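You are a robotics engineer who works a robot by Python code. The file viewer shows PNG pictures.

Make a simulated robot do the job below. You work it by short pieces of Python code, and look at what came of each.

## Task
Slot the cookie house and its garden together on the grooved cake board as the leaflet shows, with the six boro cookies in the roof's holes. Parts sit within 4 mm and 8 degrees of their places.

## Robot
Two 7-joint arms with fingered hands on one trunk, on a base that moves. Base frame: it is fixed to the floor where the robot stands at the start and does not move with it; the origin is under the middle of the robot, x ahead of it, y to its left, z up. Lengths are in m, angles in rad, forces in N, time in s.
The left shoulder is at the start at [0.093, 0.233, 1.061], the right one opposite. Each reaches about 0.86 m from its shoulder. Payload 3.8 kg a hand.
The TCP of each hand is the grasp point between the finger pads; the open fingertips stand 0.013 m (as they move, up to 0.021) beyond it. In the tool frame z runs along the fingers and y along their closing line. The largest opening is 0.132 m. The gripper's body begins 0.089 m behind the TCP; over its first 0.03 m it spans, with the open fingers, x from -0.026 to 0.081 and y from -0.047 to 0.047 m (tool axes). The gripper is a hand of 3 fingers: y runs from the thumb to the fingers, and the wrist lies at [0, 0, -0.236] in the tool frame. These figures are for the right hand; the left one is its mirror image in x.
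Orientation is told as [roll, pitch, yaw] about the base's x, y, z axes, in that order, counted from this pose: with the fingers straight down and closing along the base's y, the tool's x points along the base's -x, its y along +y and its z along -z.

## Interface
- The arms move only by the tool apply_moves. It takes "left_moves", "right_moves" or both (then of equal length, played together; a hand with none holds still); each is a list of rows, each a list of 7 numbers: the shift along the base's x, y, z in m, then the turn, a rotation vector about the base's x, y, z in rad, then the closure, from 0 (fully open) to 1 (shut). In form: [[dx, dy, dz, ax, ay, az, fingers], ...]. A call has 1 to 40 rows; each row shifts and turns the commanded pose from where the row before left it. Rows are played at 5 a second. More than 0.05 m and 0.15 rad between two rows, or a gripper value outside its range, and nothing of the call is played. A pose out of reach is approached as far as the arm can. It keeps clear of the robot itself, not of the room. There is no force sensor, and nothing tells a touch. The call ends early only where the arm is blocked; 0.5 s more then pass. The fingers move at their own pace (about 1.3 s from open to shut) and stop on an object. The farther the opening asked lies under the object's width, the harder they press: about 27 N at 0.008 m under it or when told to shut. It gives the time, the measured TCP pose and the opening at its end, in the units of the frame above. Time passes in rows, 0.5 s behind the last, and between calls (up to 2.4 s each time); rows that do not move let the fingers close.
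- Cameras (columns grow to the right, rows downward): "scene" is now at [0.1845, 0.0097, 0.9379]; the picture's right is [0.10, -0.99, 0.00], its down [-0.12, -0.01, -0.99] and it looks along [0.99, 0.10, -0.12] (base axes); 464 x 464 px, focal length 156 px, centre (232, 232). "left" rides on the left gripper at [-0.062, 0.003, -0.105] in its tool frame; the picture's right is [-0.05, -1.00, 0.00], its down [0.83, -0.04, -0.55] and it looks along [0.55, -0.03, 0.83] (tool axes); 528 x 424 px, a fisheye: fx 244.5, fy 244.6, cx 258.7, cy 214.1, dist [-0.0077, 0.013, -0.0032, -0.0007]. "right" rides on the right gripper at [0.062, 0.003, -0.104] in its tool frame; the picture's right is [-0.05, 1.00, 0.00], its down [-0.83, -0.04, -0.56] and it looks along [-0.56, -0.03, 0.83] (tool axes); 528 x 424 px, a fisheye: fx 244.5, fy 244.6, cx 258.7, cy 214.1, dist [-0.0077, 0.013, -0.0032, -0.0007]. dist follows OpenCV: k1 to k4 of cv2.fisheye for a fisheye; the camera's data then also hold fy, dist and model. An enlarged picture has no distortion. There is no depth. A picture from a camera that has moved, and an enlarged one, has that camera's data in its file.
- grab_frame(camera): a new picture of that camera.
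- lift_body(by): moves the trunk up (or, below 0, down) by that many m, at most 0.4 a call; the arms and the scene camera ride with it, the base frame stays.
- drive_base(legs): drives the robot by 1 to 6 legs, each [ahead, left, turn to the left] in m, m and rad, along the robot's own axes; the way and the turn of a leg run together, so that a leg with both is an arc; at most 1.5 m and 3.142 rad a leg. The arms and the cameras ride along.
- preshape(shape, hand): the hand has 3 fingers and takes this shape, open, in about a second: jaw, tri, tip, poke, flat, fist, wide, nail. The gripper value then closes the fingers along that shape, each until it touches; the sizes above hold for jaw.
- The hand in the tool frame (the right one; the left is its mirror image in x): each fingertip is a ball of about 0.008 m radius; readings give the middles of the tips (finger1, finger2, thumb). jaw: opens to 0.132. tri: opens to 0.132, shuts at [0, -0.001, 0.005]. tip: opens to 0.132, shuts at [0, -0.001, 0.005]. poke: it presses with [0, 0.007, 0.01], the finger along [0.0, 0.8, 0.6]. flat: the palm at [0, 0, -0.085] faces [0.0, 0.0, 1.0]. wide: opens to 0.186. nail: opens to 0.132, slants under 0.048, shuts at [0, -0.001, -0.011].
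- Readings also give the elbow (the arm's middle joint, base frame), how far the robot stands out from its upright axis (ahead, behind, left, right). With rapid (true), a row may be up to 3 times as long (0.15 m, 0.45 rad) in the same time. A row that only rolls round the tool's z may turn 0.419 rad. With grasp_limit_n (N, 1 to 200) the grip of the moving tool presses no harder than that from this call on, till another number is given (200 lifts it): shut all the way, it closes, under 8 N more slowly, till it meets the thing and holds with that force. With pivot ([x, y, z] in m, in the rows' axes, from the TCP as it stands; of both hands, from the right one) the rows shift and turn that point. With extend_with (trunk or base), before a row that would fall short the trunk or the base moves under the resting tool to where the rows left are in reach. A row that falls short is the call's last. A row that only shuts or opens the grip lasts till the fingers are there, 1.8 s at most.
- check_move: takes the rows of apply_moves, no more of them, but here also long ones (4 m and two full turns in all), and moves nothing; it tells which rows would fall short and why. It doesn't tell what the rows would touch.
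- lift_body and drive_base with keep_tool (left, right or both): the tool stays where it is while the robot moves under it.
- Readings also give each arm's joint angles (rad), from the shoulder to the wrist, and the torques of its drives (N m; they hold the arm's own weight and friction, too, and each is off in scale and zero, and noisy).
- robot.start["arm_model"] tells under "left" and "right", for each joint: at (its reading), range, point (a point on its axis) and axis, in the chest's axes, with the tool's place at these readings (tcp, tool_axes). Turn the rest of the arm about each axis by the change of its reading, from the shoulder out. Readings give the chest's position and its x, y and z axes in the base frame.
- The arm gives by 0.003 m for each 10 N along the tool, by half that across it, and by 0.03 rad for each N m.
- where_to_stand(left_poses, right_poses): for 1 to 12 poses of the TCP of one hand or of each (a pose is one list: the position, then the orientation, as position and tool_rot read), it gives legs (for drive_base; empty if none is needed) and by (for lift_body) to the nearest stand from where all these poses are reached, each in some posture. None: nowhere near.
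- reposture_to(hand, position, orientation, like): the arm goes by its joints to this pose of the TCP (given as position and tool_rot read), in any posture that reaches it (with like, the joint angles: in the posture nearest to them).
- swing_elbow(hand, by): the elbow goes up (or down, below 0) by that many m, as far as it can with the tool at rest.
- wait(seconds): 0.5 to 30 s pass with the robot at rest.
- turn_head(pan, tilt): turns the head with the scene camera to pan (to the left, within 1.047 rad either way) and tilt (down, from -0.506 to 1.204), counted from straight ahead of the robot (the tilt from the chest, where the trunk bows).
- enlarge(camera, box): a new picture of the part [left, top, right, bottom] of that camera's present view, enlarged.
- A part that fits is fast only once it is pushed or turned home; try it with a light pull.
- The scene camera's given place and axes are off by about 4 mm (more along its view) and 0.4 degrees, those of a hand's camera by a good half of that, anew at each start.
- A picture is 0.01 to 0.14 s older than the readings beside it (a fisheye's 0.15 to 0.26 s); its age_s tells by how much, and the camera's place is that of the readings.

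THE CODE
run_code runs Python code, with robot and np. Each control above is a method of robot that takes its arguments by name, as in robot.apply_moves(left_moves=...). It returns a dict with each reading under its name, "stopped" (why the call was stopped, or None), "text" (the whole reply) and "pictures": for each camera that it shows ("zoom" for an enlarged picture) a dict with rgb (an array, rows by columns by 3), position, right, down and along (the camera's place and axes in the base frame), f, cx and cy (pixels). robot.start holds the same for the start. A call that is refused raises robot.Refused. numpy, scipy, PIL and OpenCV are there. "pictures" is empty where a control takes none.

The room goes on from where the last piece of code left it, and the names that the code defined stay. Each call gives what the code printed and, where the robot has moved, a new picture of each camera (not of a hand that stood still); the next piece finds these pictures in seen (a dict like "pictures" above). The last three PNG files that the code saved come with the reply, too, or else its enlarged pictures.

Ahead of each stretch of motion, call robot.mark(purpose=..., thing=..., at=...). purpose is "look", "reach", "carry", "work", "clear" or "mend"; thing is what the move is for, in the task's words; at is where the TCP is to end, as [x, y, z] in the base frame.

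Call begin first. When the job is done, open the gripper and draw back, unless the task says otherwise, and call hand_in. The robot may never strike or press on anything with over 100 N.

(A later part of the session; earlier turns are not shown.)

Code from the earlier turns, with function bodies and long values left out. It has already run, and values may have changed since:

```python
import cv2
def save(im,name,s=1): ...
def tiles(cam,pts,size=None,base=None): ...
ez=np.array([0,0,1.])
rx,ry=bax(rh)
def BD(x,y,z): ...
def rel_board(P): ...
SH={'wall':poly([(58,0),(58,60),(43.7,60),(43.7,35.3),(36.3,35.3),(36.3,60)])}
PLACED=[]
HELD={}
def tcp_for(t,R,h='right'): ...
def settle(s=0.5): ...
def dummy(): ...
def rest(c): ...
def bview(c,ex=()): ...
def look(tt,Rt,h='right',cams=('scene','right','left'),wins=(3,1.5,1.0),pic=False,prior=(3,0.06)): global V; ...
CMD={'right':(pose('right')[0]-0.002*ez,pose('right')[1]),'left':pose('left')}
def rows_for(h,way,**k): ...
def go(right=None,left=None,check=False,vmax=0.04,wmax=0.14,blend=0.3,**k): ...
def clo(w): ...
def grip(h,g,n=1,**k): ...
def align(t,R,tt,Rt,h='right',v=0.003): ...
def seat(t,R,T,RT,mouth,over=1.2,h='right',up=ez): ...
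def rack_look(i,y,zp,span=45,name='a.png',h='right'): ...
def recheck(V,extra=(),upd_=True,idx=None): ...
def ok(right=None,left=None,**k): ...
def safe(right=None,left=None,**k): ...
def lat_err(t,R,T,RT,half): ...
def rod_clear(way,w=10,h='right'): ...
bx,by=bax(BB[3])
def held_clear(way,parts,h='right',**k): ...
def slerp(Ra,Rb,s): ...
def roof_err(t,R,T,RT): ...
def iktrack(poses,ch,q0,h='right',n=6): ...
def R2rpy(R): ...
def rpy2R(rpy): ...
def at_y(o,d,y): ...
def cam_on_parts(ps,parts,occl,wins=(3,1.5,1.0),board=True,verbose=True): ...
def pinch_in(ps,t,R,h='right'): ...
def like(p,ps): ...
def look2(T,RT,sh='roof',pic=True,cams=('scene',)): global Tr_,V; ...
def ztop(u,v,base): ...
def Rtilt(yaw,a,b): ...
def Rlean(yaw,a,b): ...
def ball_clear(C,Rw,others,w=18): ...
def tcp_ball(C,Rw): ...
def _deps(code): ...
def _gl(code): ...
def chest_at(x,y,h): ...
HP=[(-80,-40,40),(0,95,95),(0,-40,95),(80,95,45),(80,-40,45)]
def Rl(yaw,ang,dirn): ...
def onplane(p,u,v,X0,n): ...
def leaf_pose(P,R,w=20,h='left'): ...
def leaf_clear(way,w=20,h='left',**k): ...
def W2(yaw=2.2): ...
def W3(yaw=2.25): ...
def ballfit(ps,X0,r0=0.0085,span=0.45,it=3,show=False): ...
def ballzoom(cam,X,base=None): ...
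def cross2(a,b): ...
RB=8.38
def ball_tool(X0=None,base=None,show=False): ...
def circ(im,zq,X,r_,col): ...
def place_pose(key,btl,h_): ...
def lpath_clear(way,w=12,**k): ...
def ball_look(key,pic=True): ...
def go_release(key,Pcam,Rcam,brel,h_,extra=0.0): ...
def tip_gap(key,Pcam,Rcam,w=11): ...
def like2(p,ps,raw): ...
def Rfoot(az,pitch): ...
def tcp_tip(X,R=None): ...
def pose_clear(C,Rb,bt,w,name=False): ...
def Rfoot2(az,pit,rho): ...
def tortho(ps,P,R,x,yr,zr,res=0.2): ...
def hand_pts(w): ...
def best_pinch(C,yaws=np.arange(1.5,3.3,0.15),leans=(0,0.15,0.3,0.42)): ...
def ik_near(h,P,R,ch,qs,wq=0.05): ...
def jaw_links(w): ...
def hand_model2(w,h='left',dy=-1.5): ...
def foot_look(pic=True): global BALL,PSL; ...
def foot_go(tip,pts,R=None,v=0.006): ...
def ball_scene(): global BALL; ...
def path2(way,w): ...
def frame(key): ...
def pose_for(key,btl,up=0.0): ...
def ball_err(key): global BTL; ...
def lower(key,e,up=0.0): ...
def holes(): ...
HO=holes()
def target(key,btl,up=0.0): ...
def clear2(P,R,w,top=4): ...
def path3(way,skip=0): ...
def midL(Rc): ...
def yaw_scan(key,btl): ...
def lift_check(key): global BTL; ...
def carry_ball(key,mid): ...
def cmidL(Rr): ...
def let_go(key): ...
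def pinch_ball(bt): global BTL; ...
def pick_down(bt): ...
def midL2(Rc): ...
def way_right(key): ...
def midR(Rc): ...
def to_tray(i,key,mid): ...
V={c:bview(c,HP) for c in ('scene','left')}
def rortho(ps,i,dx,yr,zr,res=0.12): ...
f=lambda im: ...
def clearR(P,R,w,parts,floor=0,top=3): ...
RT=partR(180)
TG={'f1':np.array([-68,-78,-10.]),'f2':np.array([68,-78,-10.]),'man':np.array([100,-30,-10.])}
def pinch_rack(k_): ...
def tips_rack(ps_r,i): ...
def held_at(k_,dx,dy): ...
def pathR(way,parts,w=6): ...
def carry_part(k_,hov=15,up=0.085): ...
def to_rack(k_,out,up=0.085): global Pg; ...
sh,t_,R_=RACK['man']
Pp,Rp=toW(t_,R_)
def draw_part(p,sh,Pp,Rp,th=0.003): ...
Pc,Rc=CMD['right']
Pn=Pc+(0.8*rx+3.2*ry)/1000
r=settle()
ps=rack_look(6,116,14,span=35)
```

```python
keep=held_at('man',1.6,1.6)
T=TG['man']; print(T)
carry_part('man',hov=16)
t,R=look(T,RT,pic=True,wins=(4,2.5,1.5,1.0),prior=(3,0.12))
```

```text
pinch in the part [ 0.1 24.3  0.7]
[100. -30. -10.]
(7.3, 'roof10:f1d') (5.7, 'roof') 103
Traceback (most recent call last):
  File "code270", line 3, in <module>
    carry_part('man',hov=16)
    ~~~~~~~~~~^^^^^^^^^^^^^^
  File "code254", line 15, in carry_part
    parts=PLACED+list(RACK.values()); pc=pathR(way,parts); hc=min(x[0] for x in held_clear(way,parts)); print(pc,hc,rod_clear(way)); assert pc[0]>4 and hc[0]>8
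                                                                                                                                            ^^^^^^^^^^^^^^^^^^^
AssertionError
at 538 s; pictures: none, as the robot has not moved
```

```python
Pc,Rc=CMD['right']; Ph,Rh=tcp_for(TG['man']+[0,0,16],RT); zt=Pc[2]+0.085
way=[(Pc+0.013*ez,None,None,0.0065),(Pc+0.045*ez,None,None,0.02),(Pc+0.085*ez-0.03*rx,slerp(Rc,Rh,0.12),None,0.035),
         (np.r_[(0.5*Pc+0.5*Ph)[:2]+[0.01,0],zt],slerp(Rc,Rh,0.6),None,0.048),(Ph+0.04*ez-0.012*by,Rh,None,0.048),(Ph+0.012*ez-0.002*by,Rh,None,0.02),(Ph,Rh,None,0.008)]
print(held_clear(way,PLACED))
print(PLACED[10], SH['roof'].min(0),SH['roof'].max(0))
print([rel_board(w[0]) for w in way])
```

```text
[((395.7, 'fence'), 328), ((395.7, 'fence'), 328), ((395.9, 'fence'), 328), ((396.1, 'fence'), 328), ((381.2, 'fence'), 315), ((367.4, 'fence'), 302), ((341.7, 'fence'), 278), ((316.3, 'fence'), 255), ((291.2, 'fence'), 234), ((266.3, 'fence'), 214), ((241.8, 'fence'), 195), ((217.8, 'fence'), 179), ((194.3, 'fence'), 165), ((160.6, 'fence'), 155), ((127.5, 'fence'), 152), ((95.6, 'fence'), 157), ((66.2, 'fence'), 163), ((41.9, 'fence'), 175), ((11.8, 'roof'), 192), ((7.6, 'roof'), 189), ((5.7, 'roof'), 186), ((7.1, 'roof'), 185), ((9.7, 'roof'), 185)]
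('roof', array([76.9196, 30.9332, 41.1501]), array([[ 0.0052, -0.8386,  0.5447],
       [ 0.9999, -0.0007, -0.0107],
       [ 0.0094,  0.5448,  0.8385]])) [-64.   0.] [64.  86.5]
[array([ 493.207 , -155.909 ,   26.4564]), array([ 493.207 , -155.909 ,   58.4564]), array([ 463.7014, -150.4848,   98.4564]), array([299.9103, -83.9607,  98.4564]), array([ 99.8346, -42.8285,  74.4092]), array([ 99.8346, -32.8285,  46.4092]), array([ 99.8346, -30.8285,  34.4092])]
at 538 s; pictures: none, as the robot has not moved
```

```python
Ph,Rh=tcp_for(TG['man']+[0,0,15],RT)
way=[(Pc+0.013*ez,None,None,0.0065),(Pc+0.045*ez,None,None,0.02),(Pc+0.085*ez-0.03*rx,slerp(Rc,Rh,0.12),None,0.035),
         (np.r_[(0.5*Pc+0.5*Ph)[:2]+[0.01,0],zt],slerp(Rc,Rh,0.6),None,0.048),(Ph+0.04*ez-0.004*by+0.025*bx,Rh,None,0.048),(Ph+0.010*ez-0.001*by+0.006*bx,Rh,None,0.02),(Ph,Rh,None,0.008)]
pc=pathR(way,PLACED); hc=min(x[0] for x in held_clear(way,PLACED)); print(pc,hc,rod_clear(way)); assert pc[0]>4 and hc[0]>8
robot.mark(purpose='carry',thing='figure',at=list(tcp_for(T,RT)[0]))
safe(right=way); settle()
t,R=look(T,RT,pic=True,wins=(4,2.5,1.5,1.0),prior=(3,0.12))
```

```text
(10.2, 'roof10:f1d') (10.3, 'roof') 95
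23 every row is in reach
right meas-cmd [-0.2 -0.4 -0. ] [-1. -3. -4.] w 0.0009 q [ 1.89  0.53 -1.78  1.49 -1.21  1.21  0.83] 
scene n 8 inl 7 mad 0.06 | right n 29 inl 23 mad 0.1 | left n 23 inl 18 mad 0.36 | sd [0.14 0.03 0.1  0.1  0.42 0.17]
pos [101.83 -32.25   3.77] err [ 1.83 -2.25 13.77] rot err deg [1.92 1.38 2.21]
in hand [ 1.66 -1.02 29.66] up [ 0.032  0.112 -0.993] u [-0.999  0.037 -0.029]
at 543 s; pictures: scene, right, a.png
```

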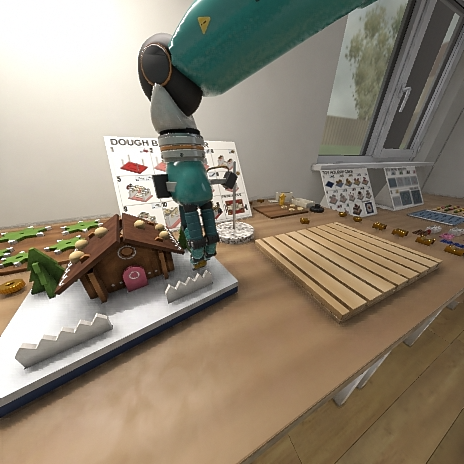

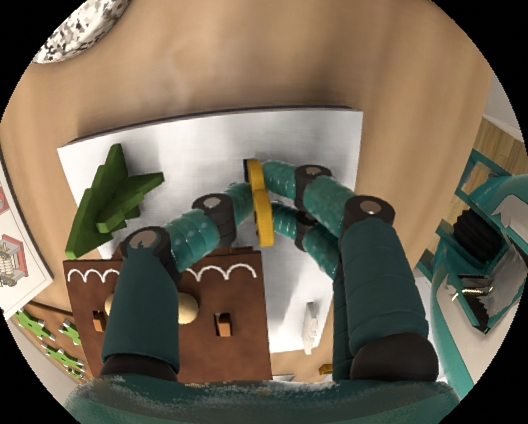

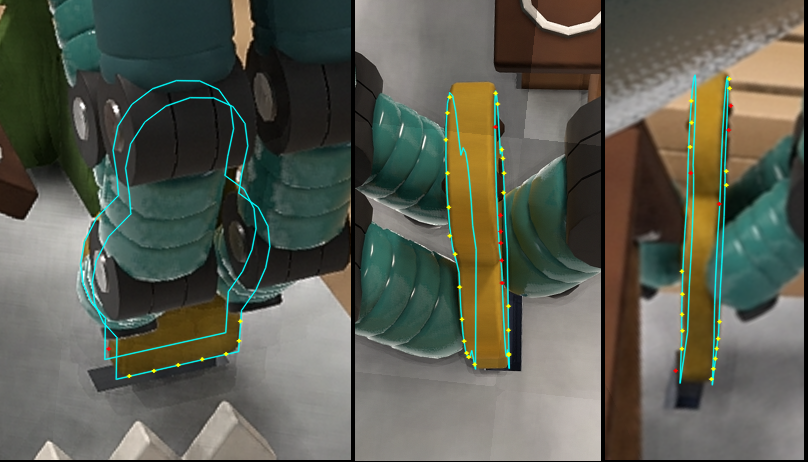

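```python
align(t,R,T+[0,0,11.6],RT)
t,R=look(T,RT,pic=True,prior=(2,0.04)); print(lat_err(t,R,T,RT,12))
```

```text
right meas-cmd [ 0.5 -1.3 -0.2] [1. 3. 3.] w 0.0006 q [ 1.89  0.48 -1.78  1.42 -1.18  1.25  0.83] 
scene n 9 inl 8 mad 0.04 | right n 29 inl 24 mad 0.17 | left n 21 inl 16 mad 0.42 | sd [0.09 0.04 0.09 0.1  0.28 0.19]
pos [ 99.88 -30.57   1.56] err [-0.12 -0.57 11.56] rot err deg [-1.21  0.09  1.56]
in hand [ 1.55 -0.45 29.77] up [ 0.033  0.091 -0.995] u [-0.998  0.064 -0.027]
(array([-0.2486, -0.9006]), np.float64(0.1220617153836087))
at 544 s; pictures: scene, right, a.png
```

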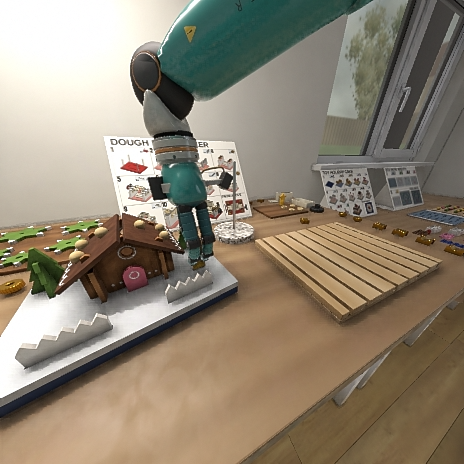

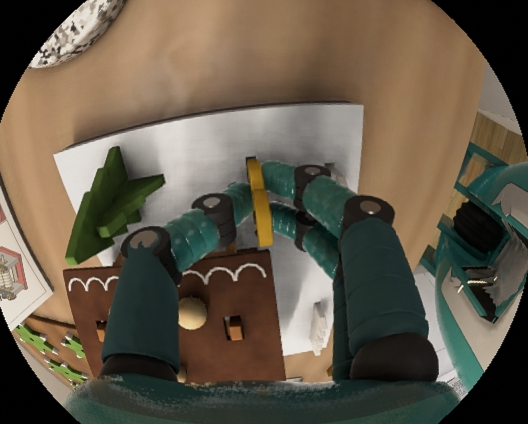

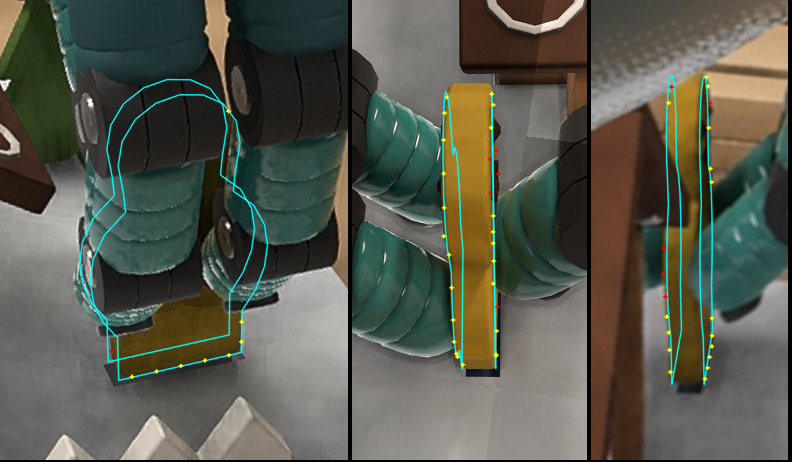

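```python
ims=[]
for c in ('scene','right','left'):
    p=tiles(c,[BD(100,-30,12)],size={'scene':40,'right':90,'left':60}[c],base=rest(c))[0]
    ims.append(cv2.resize(p['rgb'],(528,528),interpolation=cv2.INTER_CUBIC))
save(np.hstack(ims),'a.png')
print({c:np.round(rel_board(np.array(V[c][0]['position'])),0) for c in V})
```

```text
{'scene': array([  17., -260.,  188.]), 'right': array([158., -23., 136.]), 'left': array([-399.,  -81.,  241.])}
at 544 s; pictures: a.png
```

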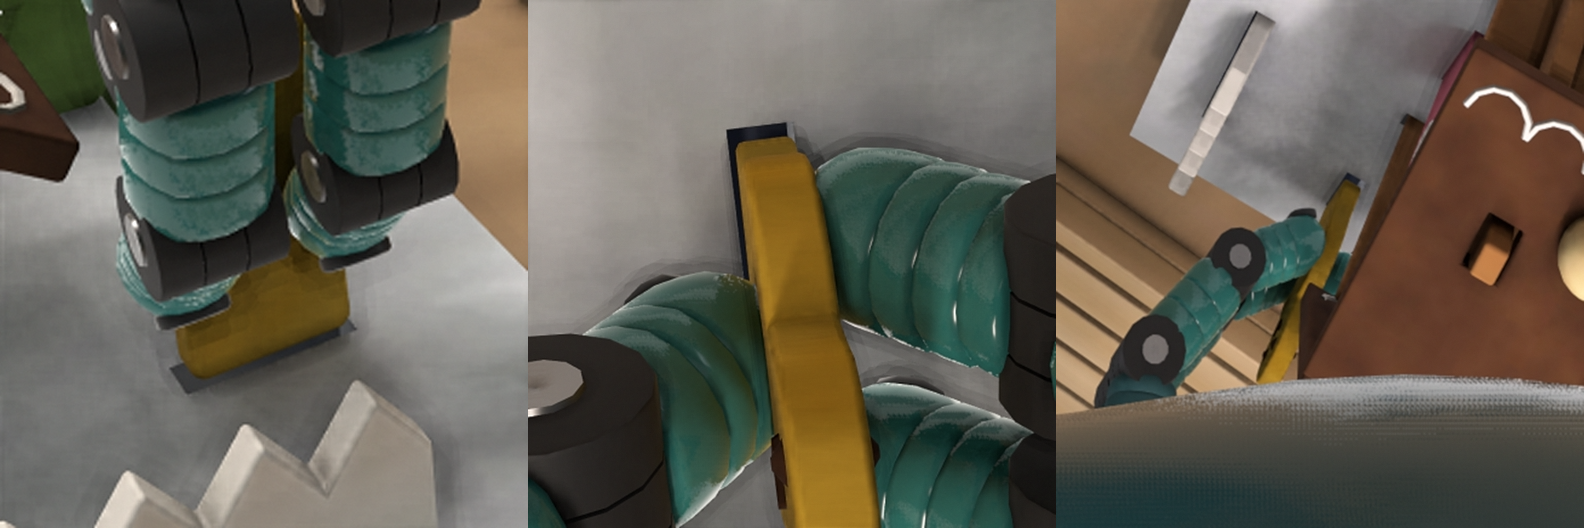

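```python
Rm=slerp(R,RT,0.6)
robot.mark(purpose='carry',thing='figure',at=list(tcp_for(T,RT)[0]))
seat(t,Rm,T,RT,10,over=0.3)
t,R=look(T,RT,pic=True,prior=(2,0.03)); print(lat_err(t,R,T,RT,12))
```

```text
right meas-cmd [-1.1 -0.1  1.1] [-4.  1. -2.] w 0.0006 q [ 1.87  0.47 -1.79  1.42 -1.2   1.23  0.85] 
scene n 1 inl 1 mad 0.02 | right n 23 inl 22 mad 0.14 | left n 13 inl 13 mad 0.32 | sd [0.58 0.08 0.59 0.22 1.66 0.23]
pos [ 99.9  -30.16 -10.43] err [-0.1  -0.16 -0.43] rot err deg [-1.71  1.08 -0.48]
in hand [ 1.46 -0.3  29.91] up [ 0.05   0.073 -0.996] u [-0.998  0.041 -0.047]
(array([-0.2665, -0.0589]), np.float64(0.09903684908599074))
at 546 s; pictures: scene, right, a.png
```

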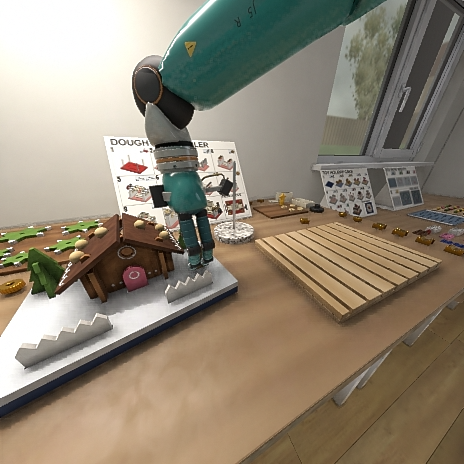

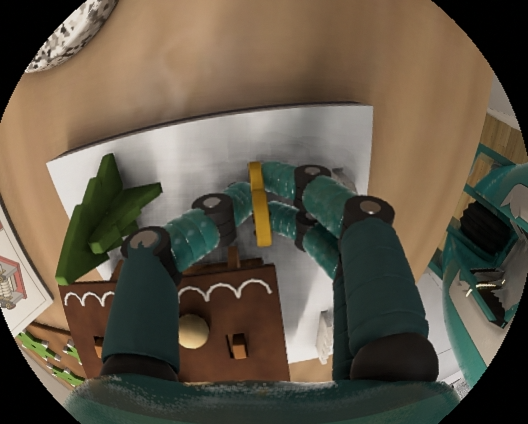

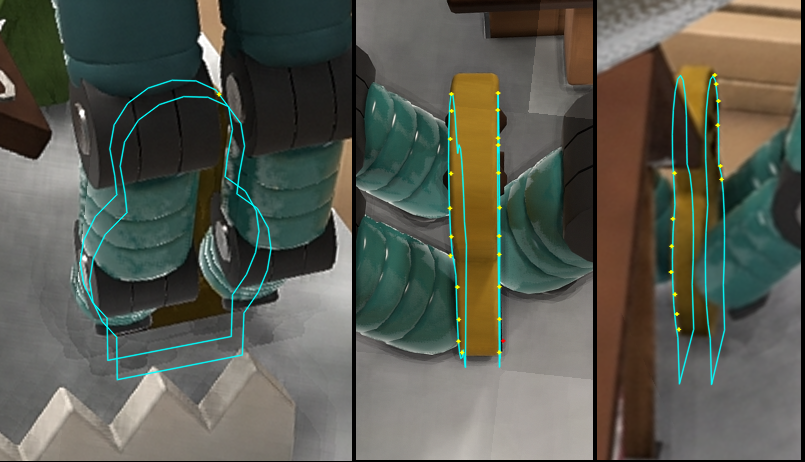

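```python
robot.mark(purpose='clear',thing='figure',at=list(CMD['right'][0]+0.06*ez))
r=grip('right',clo(0.016)); r=settle(); print(r['right_width'])
t,R=look(T,RT,pic=True,prior=(2,0.04))
Pc,Rc=CMD['right']; print(np.round(rel_board(Pc),1), clearR(Pc,Rc,16,PLACED,floor=-50,top=3))
```

```text
right meas-cmd [ 0.7 -0.  -1.3] [-3.  0. -1.] w 0.0149 q [ 1.87  0.47 -1.79  1.42 -1.2   1.23  0.85] 
0.015
scene n 2 inl 2 mad 0.26 | right n 21 inl 19 mad 0.07 | left n 17 inl 15 mad 0.31 | sd [0.2  0.04 0.34 0.13 0.73 0.16]
pos [100.27 -30.07  -9.14] err [ 0.27 -0.07  0.86] rot err deg [-0.07  0.43  0.12]
in hand [ 1.86 -0.28 28.62] up [ 0.04   0.102 -0.994] u [-0.998  0.05  -0.035]
[ 97.6 -27.3  19.3] [('treeL6:tp', 7.7), ('roof10:tm', 10.1), ('fence12:f1d', 12.7)]
at 548 s; pictures: scene, right, a.png
```

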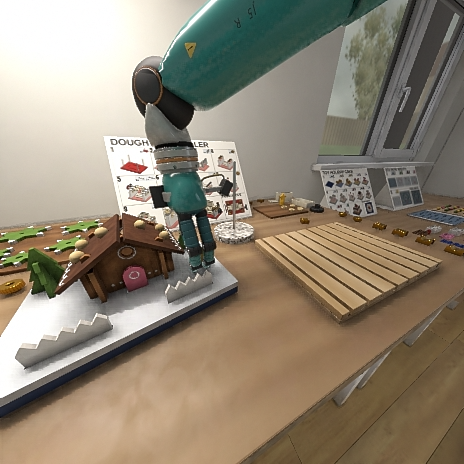

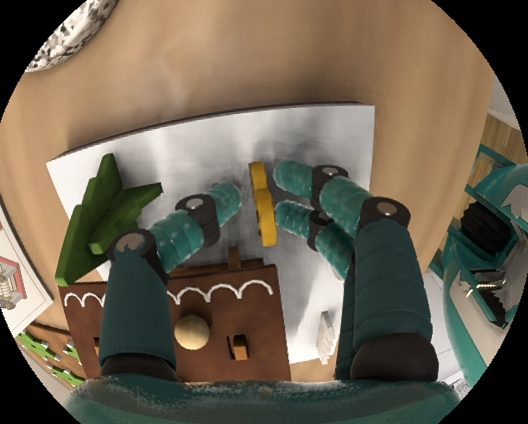

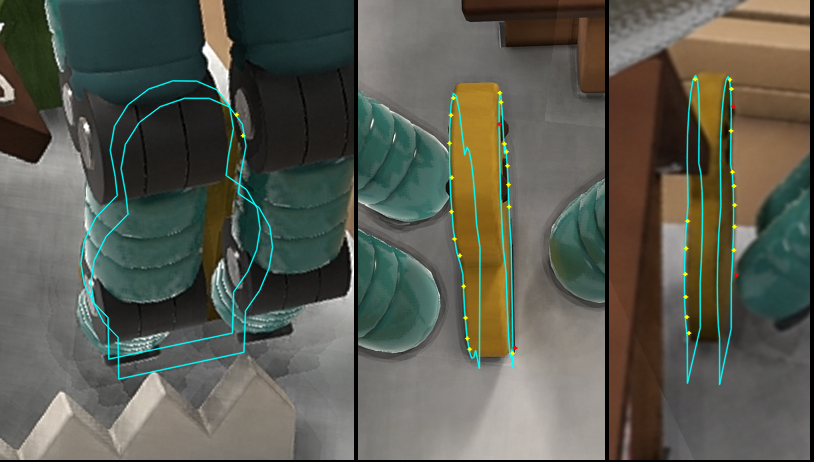

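```python
PLACED.append(('man',t,R)); HELD.pop('right')
Pc,Rc=CMD['right']
way=[(Pc+0.008*ez-0.001*by,None,None,0.006),(Pc+0.026*ez-0.0012*by+0.001*bx,None,None,0.012),(Pc+0.055*ez-0.0012*by+0.005*bx,None,None,0.02),
     (Pc+0.10*ez+0.04*bx-0.03*by,None,clo(0.03),0.035),(Pc+0.135*ez+0.10*bx-0.09*by,None,0.0,0.035)]
print(pathR(way[:3],PLACED,15),pathR(way,PLACED,15),rod_clear(way))
P,R_=CMD['right']
for rw in rows_for('right',way):
    P=P+np.array(rw[:3]); w=132*(1-rw[6]); print(np.round(rel_board(P)),round(w),clearR(P,R_,w,PLACED,floor=-50,top=1))
print(ok(right=way) if 'ok' in globals() else '')
```

```text
(2.7, 'man13:f1d') (2.7, 'man13:f1d') 120
[ 98. -28.  23.] 16 [('man13:f1d', 3.2)]
[ 98. -28.  27.] 16 [('man13:f1d', 3.9)]
[ 98. -28.  36.] 16 [('man13:f1d', 4.6)]
[ 99. -28.  45.] 16 [('man13:f1d', 4.8)]
[101. -28.  60.] 16 [('man13:td', 7.8)]
[103. -28.  74.] 16 [('man13:td', 17.8)]
[120. -43.  97.] 23 [('man13:nail', 36.2)]
[138. -57. 119.] 30 [('man13:nail', 63.2)]
[158. -77. 131.] 64 [('man13:nail', 82.7)]
[178. -97. 143.] 98 [('man13:nail', 103.4)]
[ 198. -117.  154.] 132 [('man13:nail', 125.0)]
11 every row is in reach
True
at 548 s; pictures: scene
```

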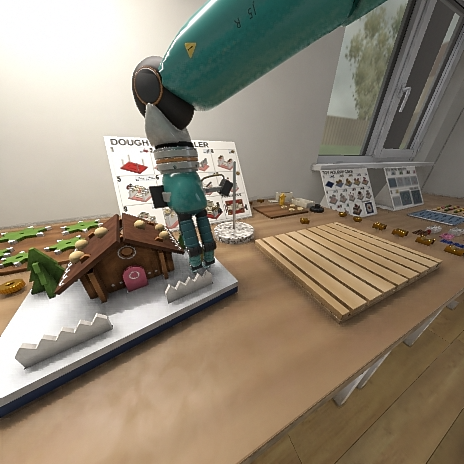

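```python
robot.mark(purpose='clear',thing='figure',at=list(way[-1][0]))
safe(right=way); settle(1.0)
V={c:bview(c,HP) for c in('scene','right','left')}
recheck(V,upd_=False)
print({k:np.round(v,1).tolist() for k,v in TG.items()})
ims=[]
for c,s in (('scene',270),('right',300),('left',220)):
    p=tiles(c,[BD(0,0,30)],size=s,base=rest(c))[0]; ims.append(p['rgb'])
for im,n in zip(ims,'abc'): save(im,n+'.png',2)
```

```text
11 every row is in reach
right meas-cmd [ 1.1  1.2 -0.3] [ 0. -1. -0.] w 0.0936 q [ 2.07  0.98 -1.73  1.85 -1.1   1.39  0.81] 
wall [ 43.62  30.79 -10.14] drot [ 0.03 -0.13 -0.87] up [0.    0.002 1.   ] inl 34
wall [-42.11  30.9  -10.08] drot [ 0.11 -0.02 -0.33] up [-0.003  0.004  1.   ] inl 36
gable [-0.04 70.37  0.05] drot [-0.75 -0.16 -0.08] up [0.008 0.02  1.   ] inl 7
gable [ 0.49 -9.96  0.56] drot [-0.42 -0.2   0.05] up [-0.002  0.011  1.   ] inl 55
door [  0.68 -22.56 -10.09] drot [-0.05 -0.23  0.76] up [-0.002  0.001  1.   ] inl 27
treeL [-106.36   50.44   -9.8 ] drot [ 0.15 -2.41  0.18] up [-0.048 -0.012  0.999] inl 31
treeL [107.04  50.69 -10.45] drot [-0.22 -0.04 -0.15] up [0.004 0.002 1.   ] inl 12
treeU [-107.58   50.31    0.67] drot [ 0.08 -0.5  -1.08] up [-0.009 -0.001  1.   ] inl 54
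treeU [107.55  50.12   0.12] drot [-1.05  0.28 -0.75] up [0.012 0.025 1.   ] inl 29
roof [-75.96  30.68  40.95] drot [ 0.11 -0.76  0.18] up [0.84  0.001 0.543] inl 125
roof [76.55 31.92 41.47] drot [-0.66 -0.41  0.22] up [-0.842  0.002  0.539] inl 137
fence [-67.93 -77.79  -8.69] drot [ 0.5  -0.16  0.  ] up [-0.007  0.002  1.   ] inl 51
fence [ 67.4  -77.64  -8.6 ] drot [ 0.08  0.1  -0.34] up [-0.007  0.001  1.   ] inl 47
man [ 99.85 -29.98  -8.77] drot [ 0.19 -0.36 -1.22] up [ 0.001 -0.002  1.   ] inl 54
{'f1': [-68.0, -78.0, -10.0], 'f2': [68.0, -78.0, -10.0], 'man': [100.0, -30.0, -10.0]}
at 552 s; pictures: scene, right, a.png, b.png, c.png
```

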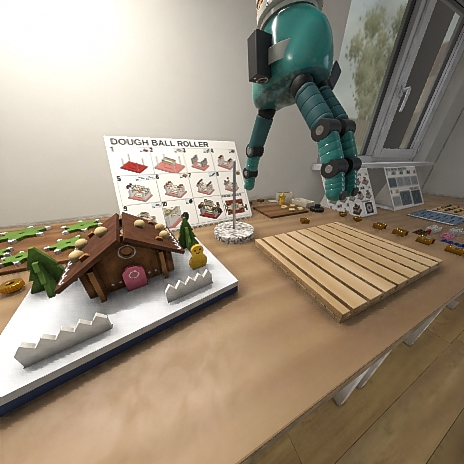

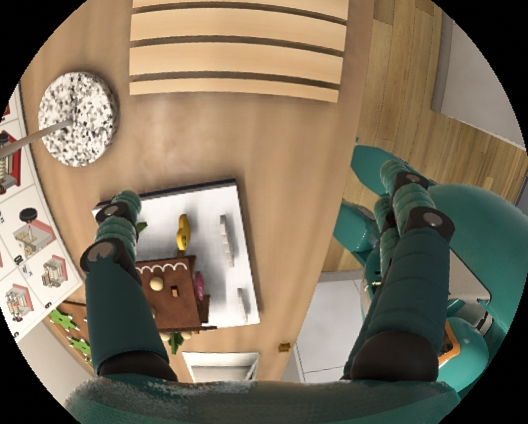

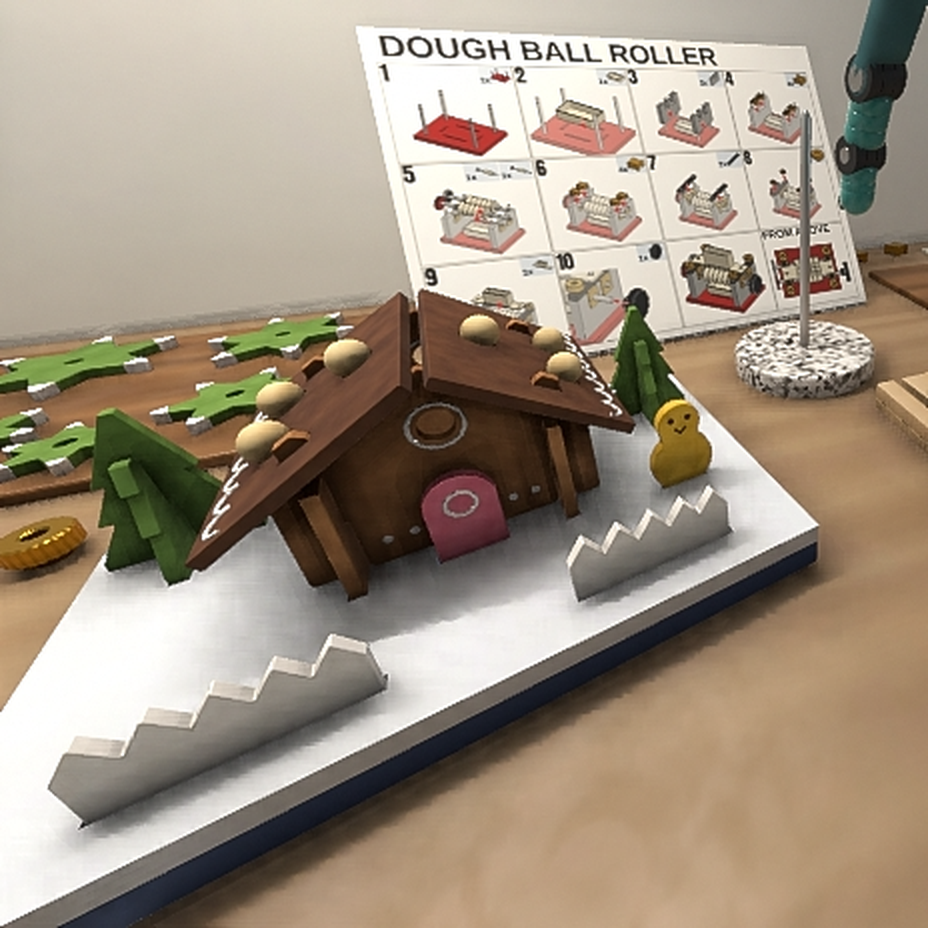

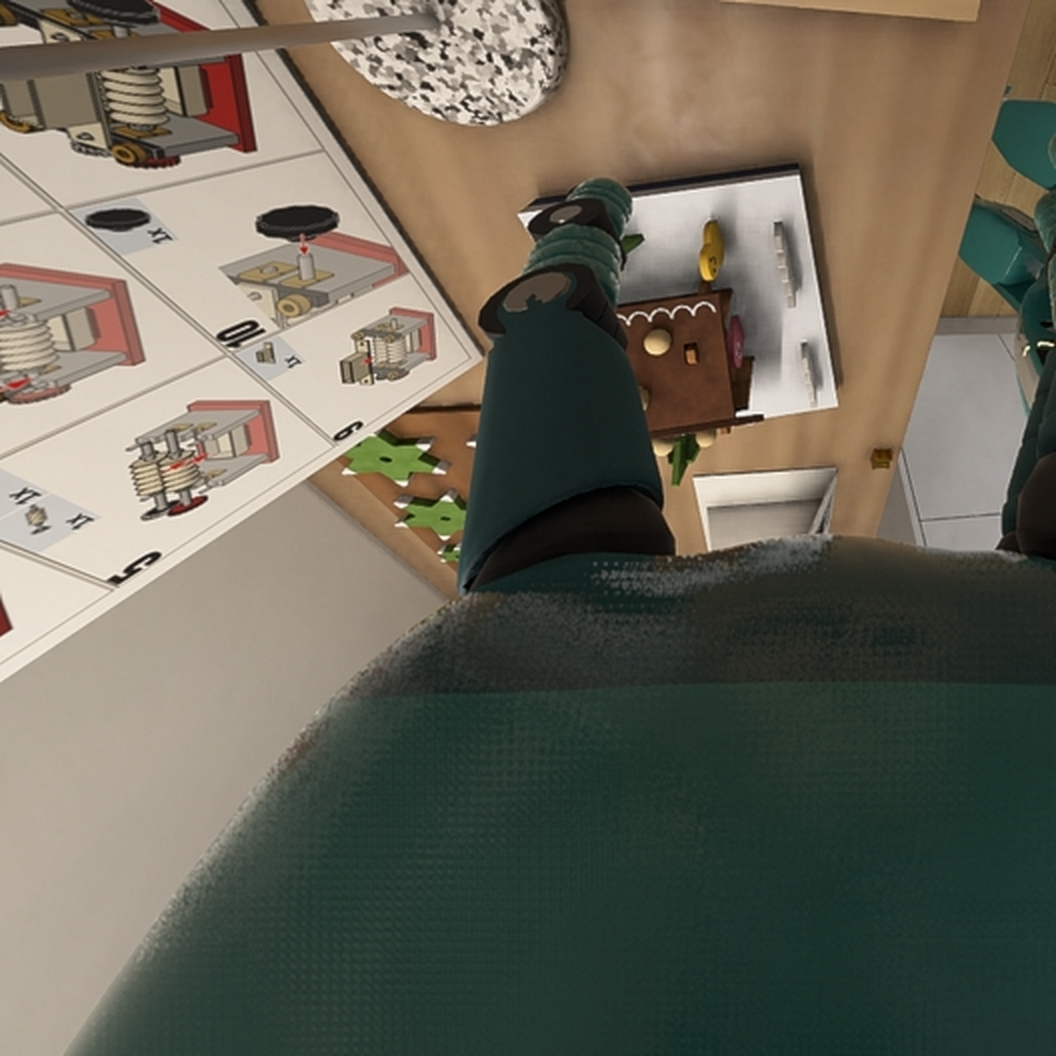

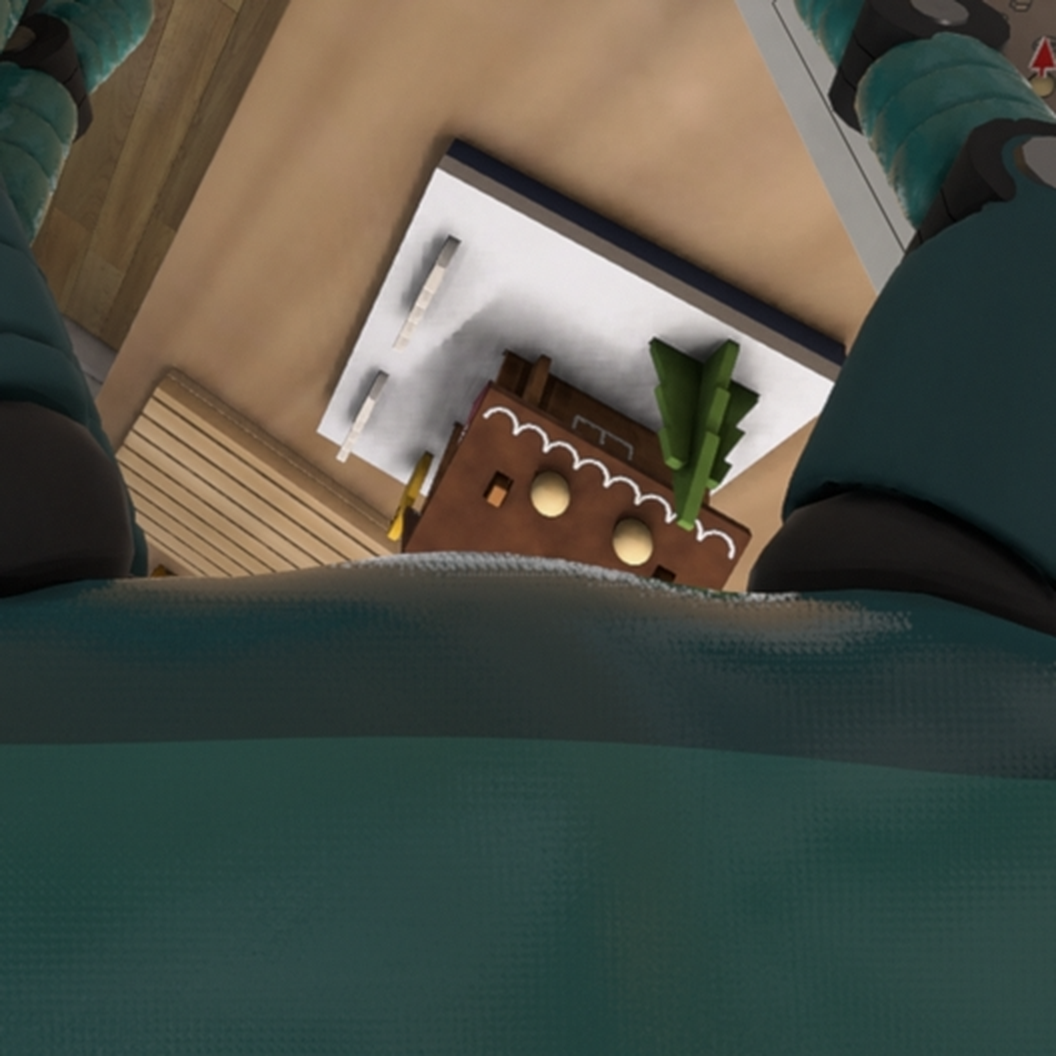

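```python
for k in HO:
    out=[]
    for c in ('scene','right','left'):
        try:
            res=ballfit(V[c],BD(*HO[k][0]),RB/1000)
            out.append((c,res))
        except Exception as e:
            out.append((c,'n/a'))
    print(k,np.round(HO[k][0],1)); 
    for c,res in out: print('   ',c,res)
import glob
print(sorted(glob.glob('*.png')))
dummy()
```

```text
Lf [-57.6   9.9  61.7]
    scene (array([ 0.4997, -0.3529,  1.0705]), array([ 0.7372,  0.5402, -0.4059]), np.float64(0.027388099332450632), 41)
    right (array([ 0.7175, -0.5241,  1.143 ]), array([ 0.0223,  0.8628, -0.505 ]), np.float64(0.02159950867374978), 40)
    left (array([0.5256, 0.1049, 1.1275]), array([ 0.5033, -0.7338, -0.4564]), np.float64(0.02137001192554163), 71)
Lb [-57.5  49.9  61.6]
    scene (array([ 0.4997, -0.3529,  1.0705]), array([ 0.7705,  0.5235, -0.3637]), np.float64(0.024574191690927834), 43)
    right (array([ 0.7175, -0.5241,  1.143 ]), array([ 0.1058,  0.8666, -0.4876]), np.float64(0.023553649132969777), 29)
    left (array([0.5256, 0.1049, 1.1275]), array([ 0.5819, -0.6812, -0.4442]), np.float64(0.02077553218456153), 69)
Lt [-25.5  29.9  81.8]
    scene (array([ 0.4997, -0.3529,  1.0705]), array([ 0.8235,  0.4586, -0.3339]), np.float64(0.02719479634060851), 44)
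    right (array([ 0.7175, -0.5241,  1.143 ]), array([ 0.1058,  0.8667, -0.4875]), np.float64(0.023467208322771594), 29)
    left None
Rf [58.9 10.8 60.9]
    scene (array([ 0.4997, -0.3529,  1.0705]), array([ 0.8893,  0.1912, -0.4155]), np.float64(0.02824995924156787), 41)
    right (array([ 0.7175, -0.5241,  1.143 ]), array([ 0.1604,  0.7472, -0.6449]), np.float64(0.027662120744929606), 68)
    left (array([0.5256, 0.1049, 1.1275]), array([ 0.4758, -0.8034, -0.3581]), np.float64(0.01730981333522919), 9)
Rb [59.1 50.8 61.2]
    scene (array([ 0.4997, -0.3529,  1.0705]), array([ 0.9046,  0.2108, -0.3704]), np.float64(0.025056304953938884), 36)
    right None
    left None
Rt [27.3 30.8 81.6]
    scene (array([ 0.4997, -0.3529,  1.0705]), array([ 0.8907,  0.3052, -0.337 ]), np.float64(0.027454519896708704), 48)
    right None
    left None
['a.png', 'b.png', 'c.png']
at 552 s; pictures: a.png
```

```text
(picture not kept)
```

```python
for k in HO:
    X=BD(*HO[k][0]); s=''
    for c in ('scene','right','left'):
        res=ballfit(V[c],X,RB/1000)
        if res is None or res[3]<30: continue
        o,d,ang,n=res; e=(X-o)-d*((X-o)@d); s+=f' {c} {np.linalg.norm(e)*1000:.1f} mm (n{n})'
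    print(k,s)
# stored pictures
cands=[]
for n,v in list(globals().items()):
    if isinstance(v,np.ndarray) and v.ndim==3 and v.shape[2]==3 and v.shape[0]>200: cands.append((n,v.shape))
    elif isinstance(v,dict) and 'rgb' in v: cands.append((n,'pic',v['rgb'].shape))
    elif isinstance(v,list) and len(v) and isinstance(v[0],dict) and 'rgb' in v[0]: cands.append((n,'list',len(v)))
print(cands)
save(robot.start['pictures']['scene']['rgb'],'a.png',2)
save(robot.grab_frame(camera='left')['pictures']['left']['rgb'],'b.png',2)
```

```text
Lf  scene 0.7 mm (n41) right 1.1 mm (n40) left 0.8 mm (n71)
Lb  scene 0.6 mm (n43) left 0.7 mm (n69)
Lt  scene 0.1 mm (n44)
Rf  scene 0.8 mm (n41) right 0.7 mm (n68)
Rb  scene 0.9 mm (n36)
Rt  scene 0.9 mm (n48)
[('z1', 'pic', (464, 464, 3)), ('z2', 'pic', (528, 528, 3)), ('z3', 'pic', (528, 528, 3)), ('z4', 'pic', (464, 464, 3)), ('z5', 'pic', (464, 464, 3)), ('zr0', 'pic', (528, 528, 3)), ('zs0', 'pic', (464, 464, 3)), ('zs1', 'pic', (464, 464, 3)), ('zs2', 'pic', (464, 464, 3)), ('zr1', 'pic', (528, 528, 3)), ('b', 'pic', (424, 528, 3)), ('p', 'pic', (528, 528, 3)), ('rr2', 'pic', (528, 528, 3)), ('rs2', 'pic', (464, 464, 3)), ('rl2', 'pic', (528, 528, 3)), ('zl', 'pic', (528, 528, 3)), ('TR3', 'list', 29), ('TL', 'list', 7), ('TH', 'list', 4), ('TR4', 'list', 25), ('ts', 'list', 13), ('q3', 'list', 25), ('ps', 'list', 3), ('a', (367, 750, 3)), ('im', (528, 528, 3)), ('Vs', 'list', 16), ('zb', 'pic', (528, 528, 3)), ('b_', (367, 751, 3)), ('raw', 'pic', (464, 464, 3)), ('Tr_', 'list', 31), ('Pr_', 'list', 21), ('zc', 'pic', (464, 464, 3)), ('zc2', 'pic', (528, 528, 3)), ('zs', 'pic', (464, 464, 3)), ('pl', 'pic', (424, 528, 3)), ('sc', 'pic', (464, 464, 3)), ('zq', 'pic', (528, 528, 3)), ('zz', 'pic', (464, 464, 3)), ('imj', (520, 760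, 3)), ('PSL', 'list', 17), ('ab', (734, 750, 3)), ('ps2', 'list', 2), ('ps3', 'list', 2)]
at 552 s; pictures: a.png, b.png
```

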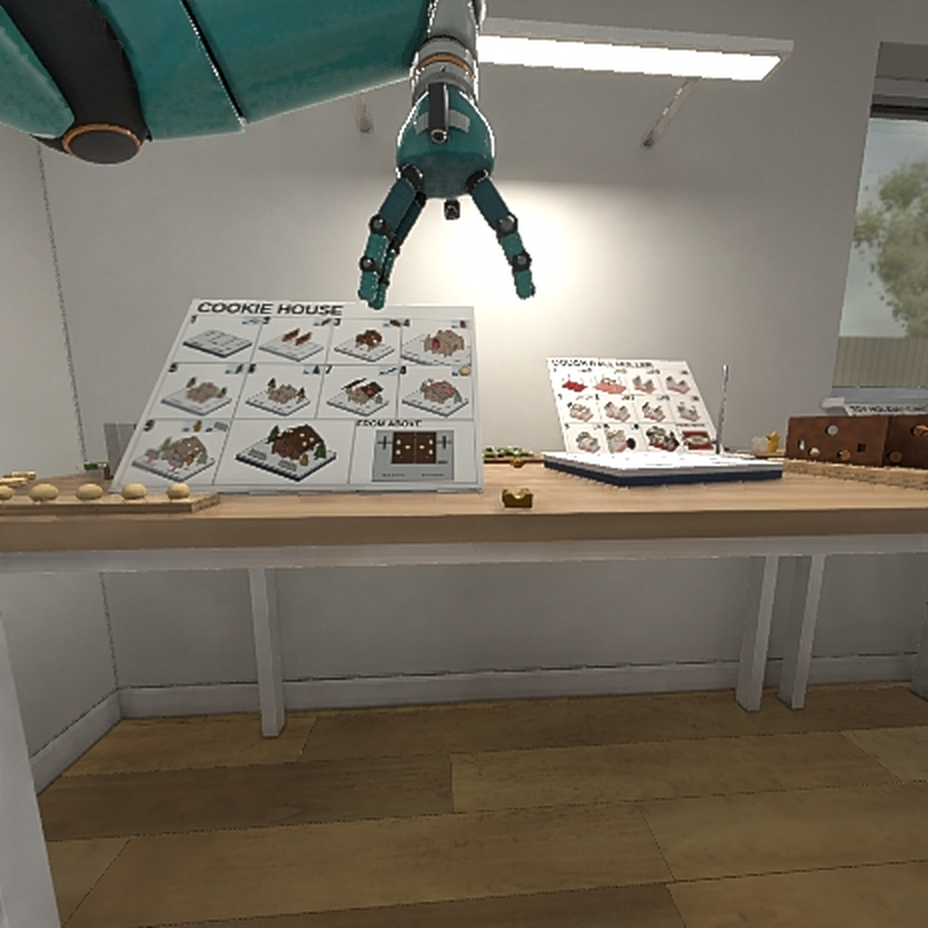

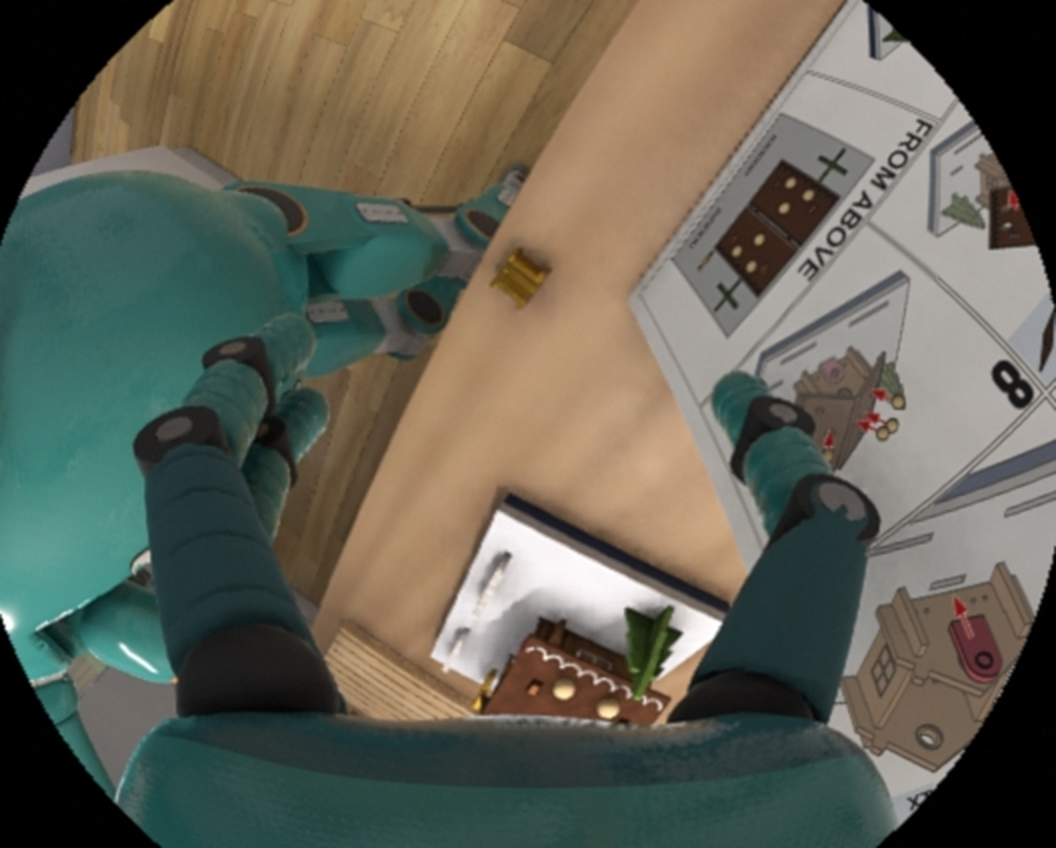

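Request:
hand_in()

```text
Handed in.
```

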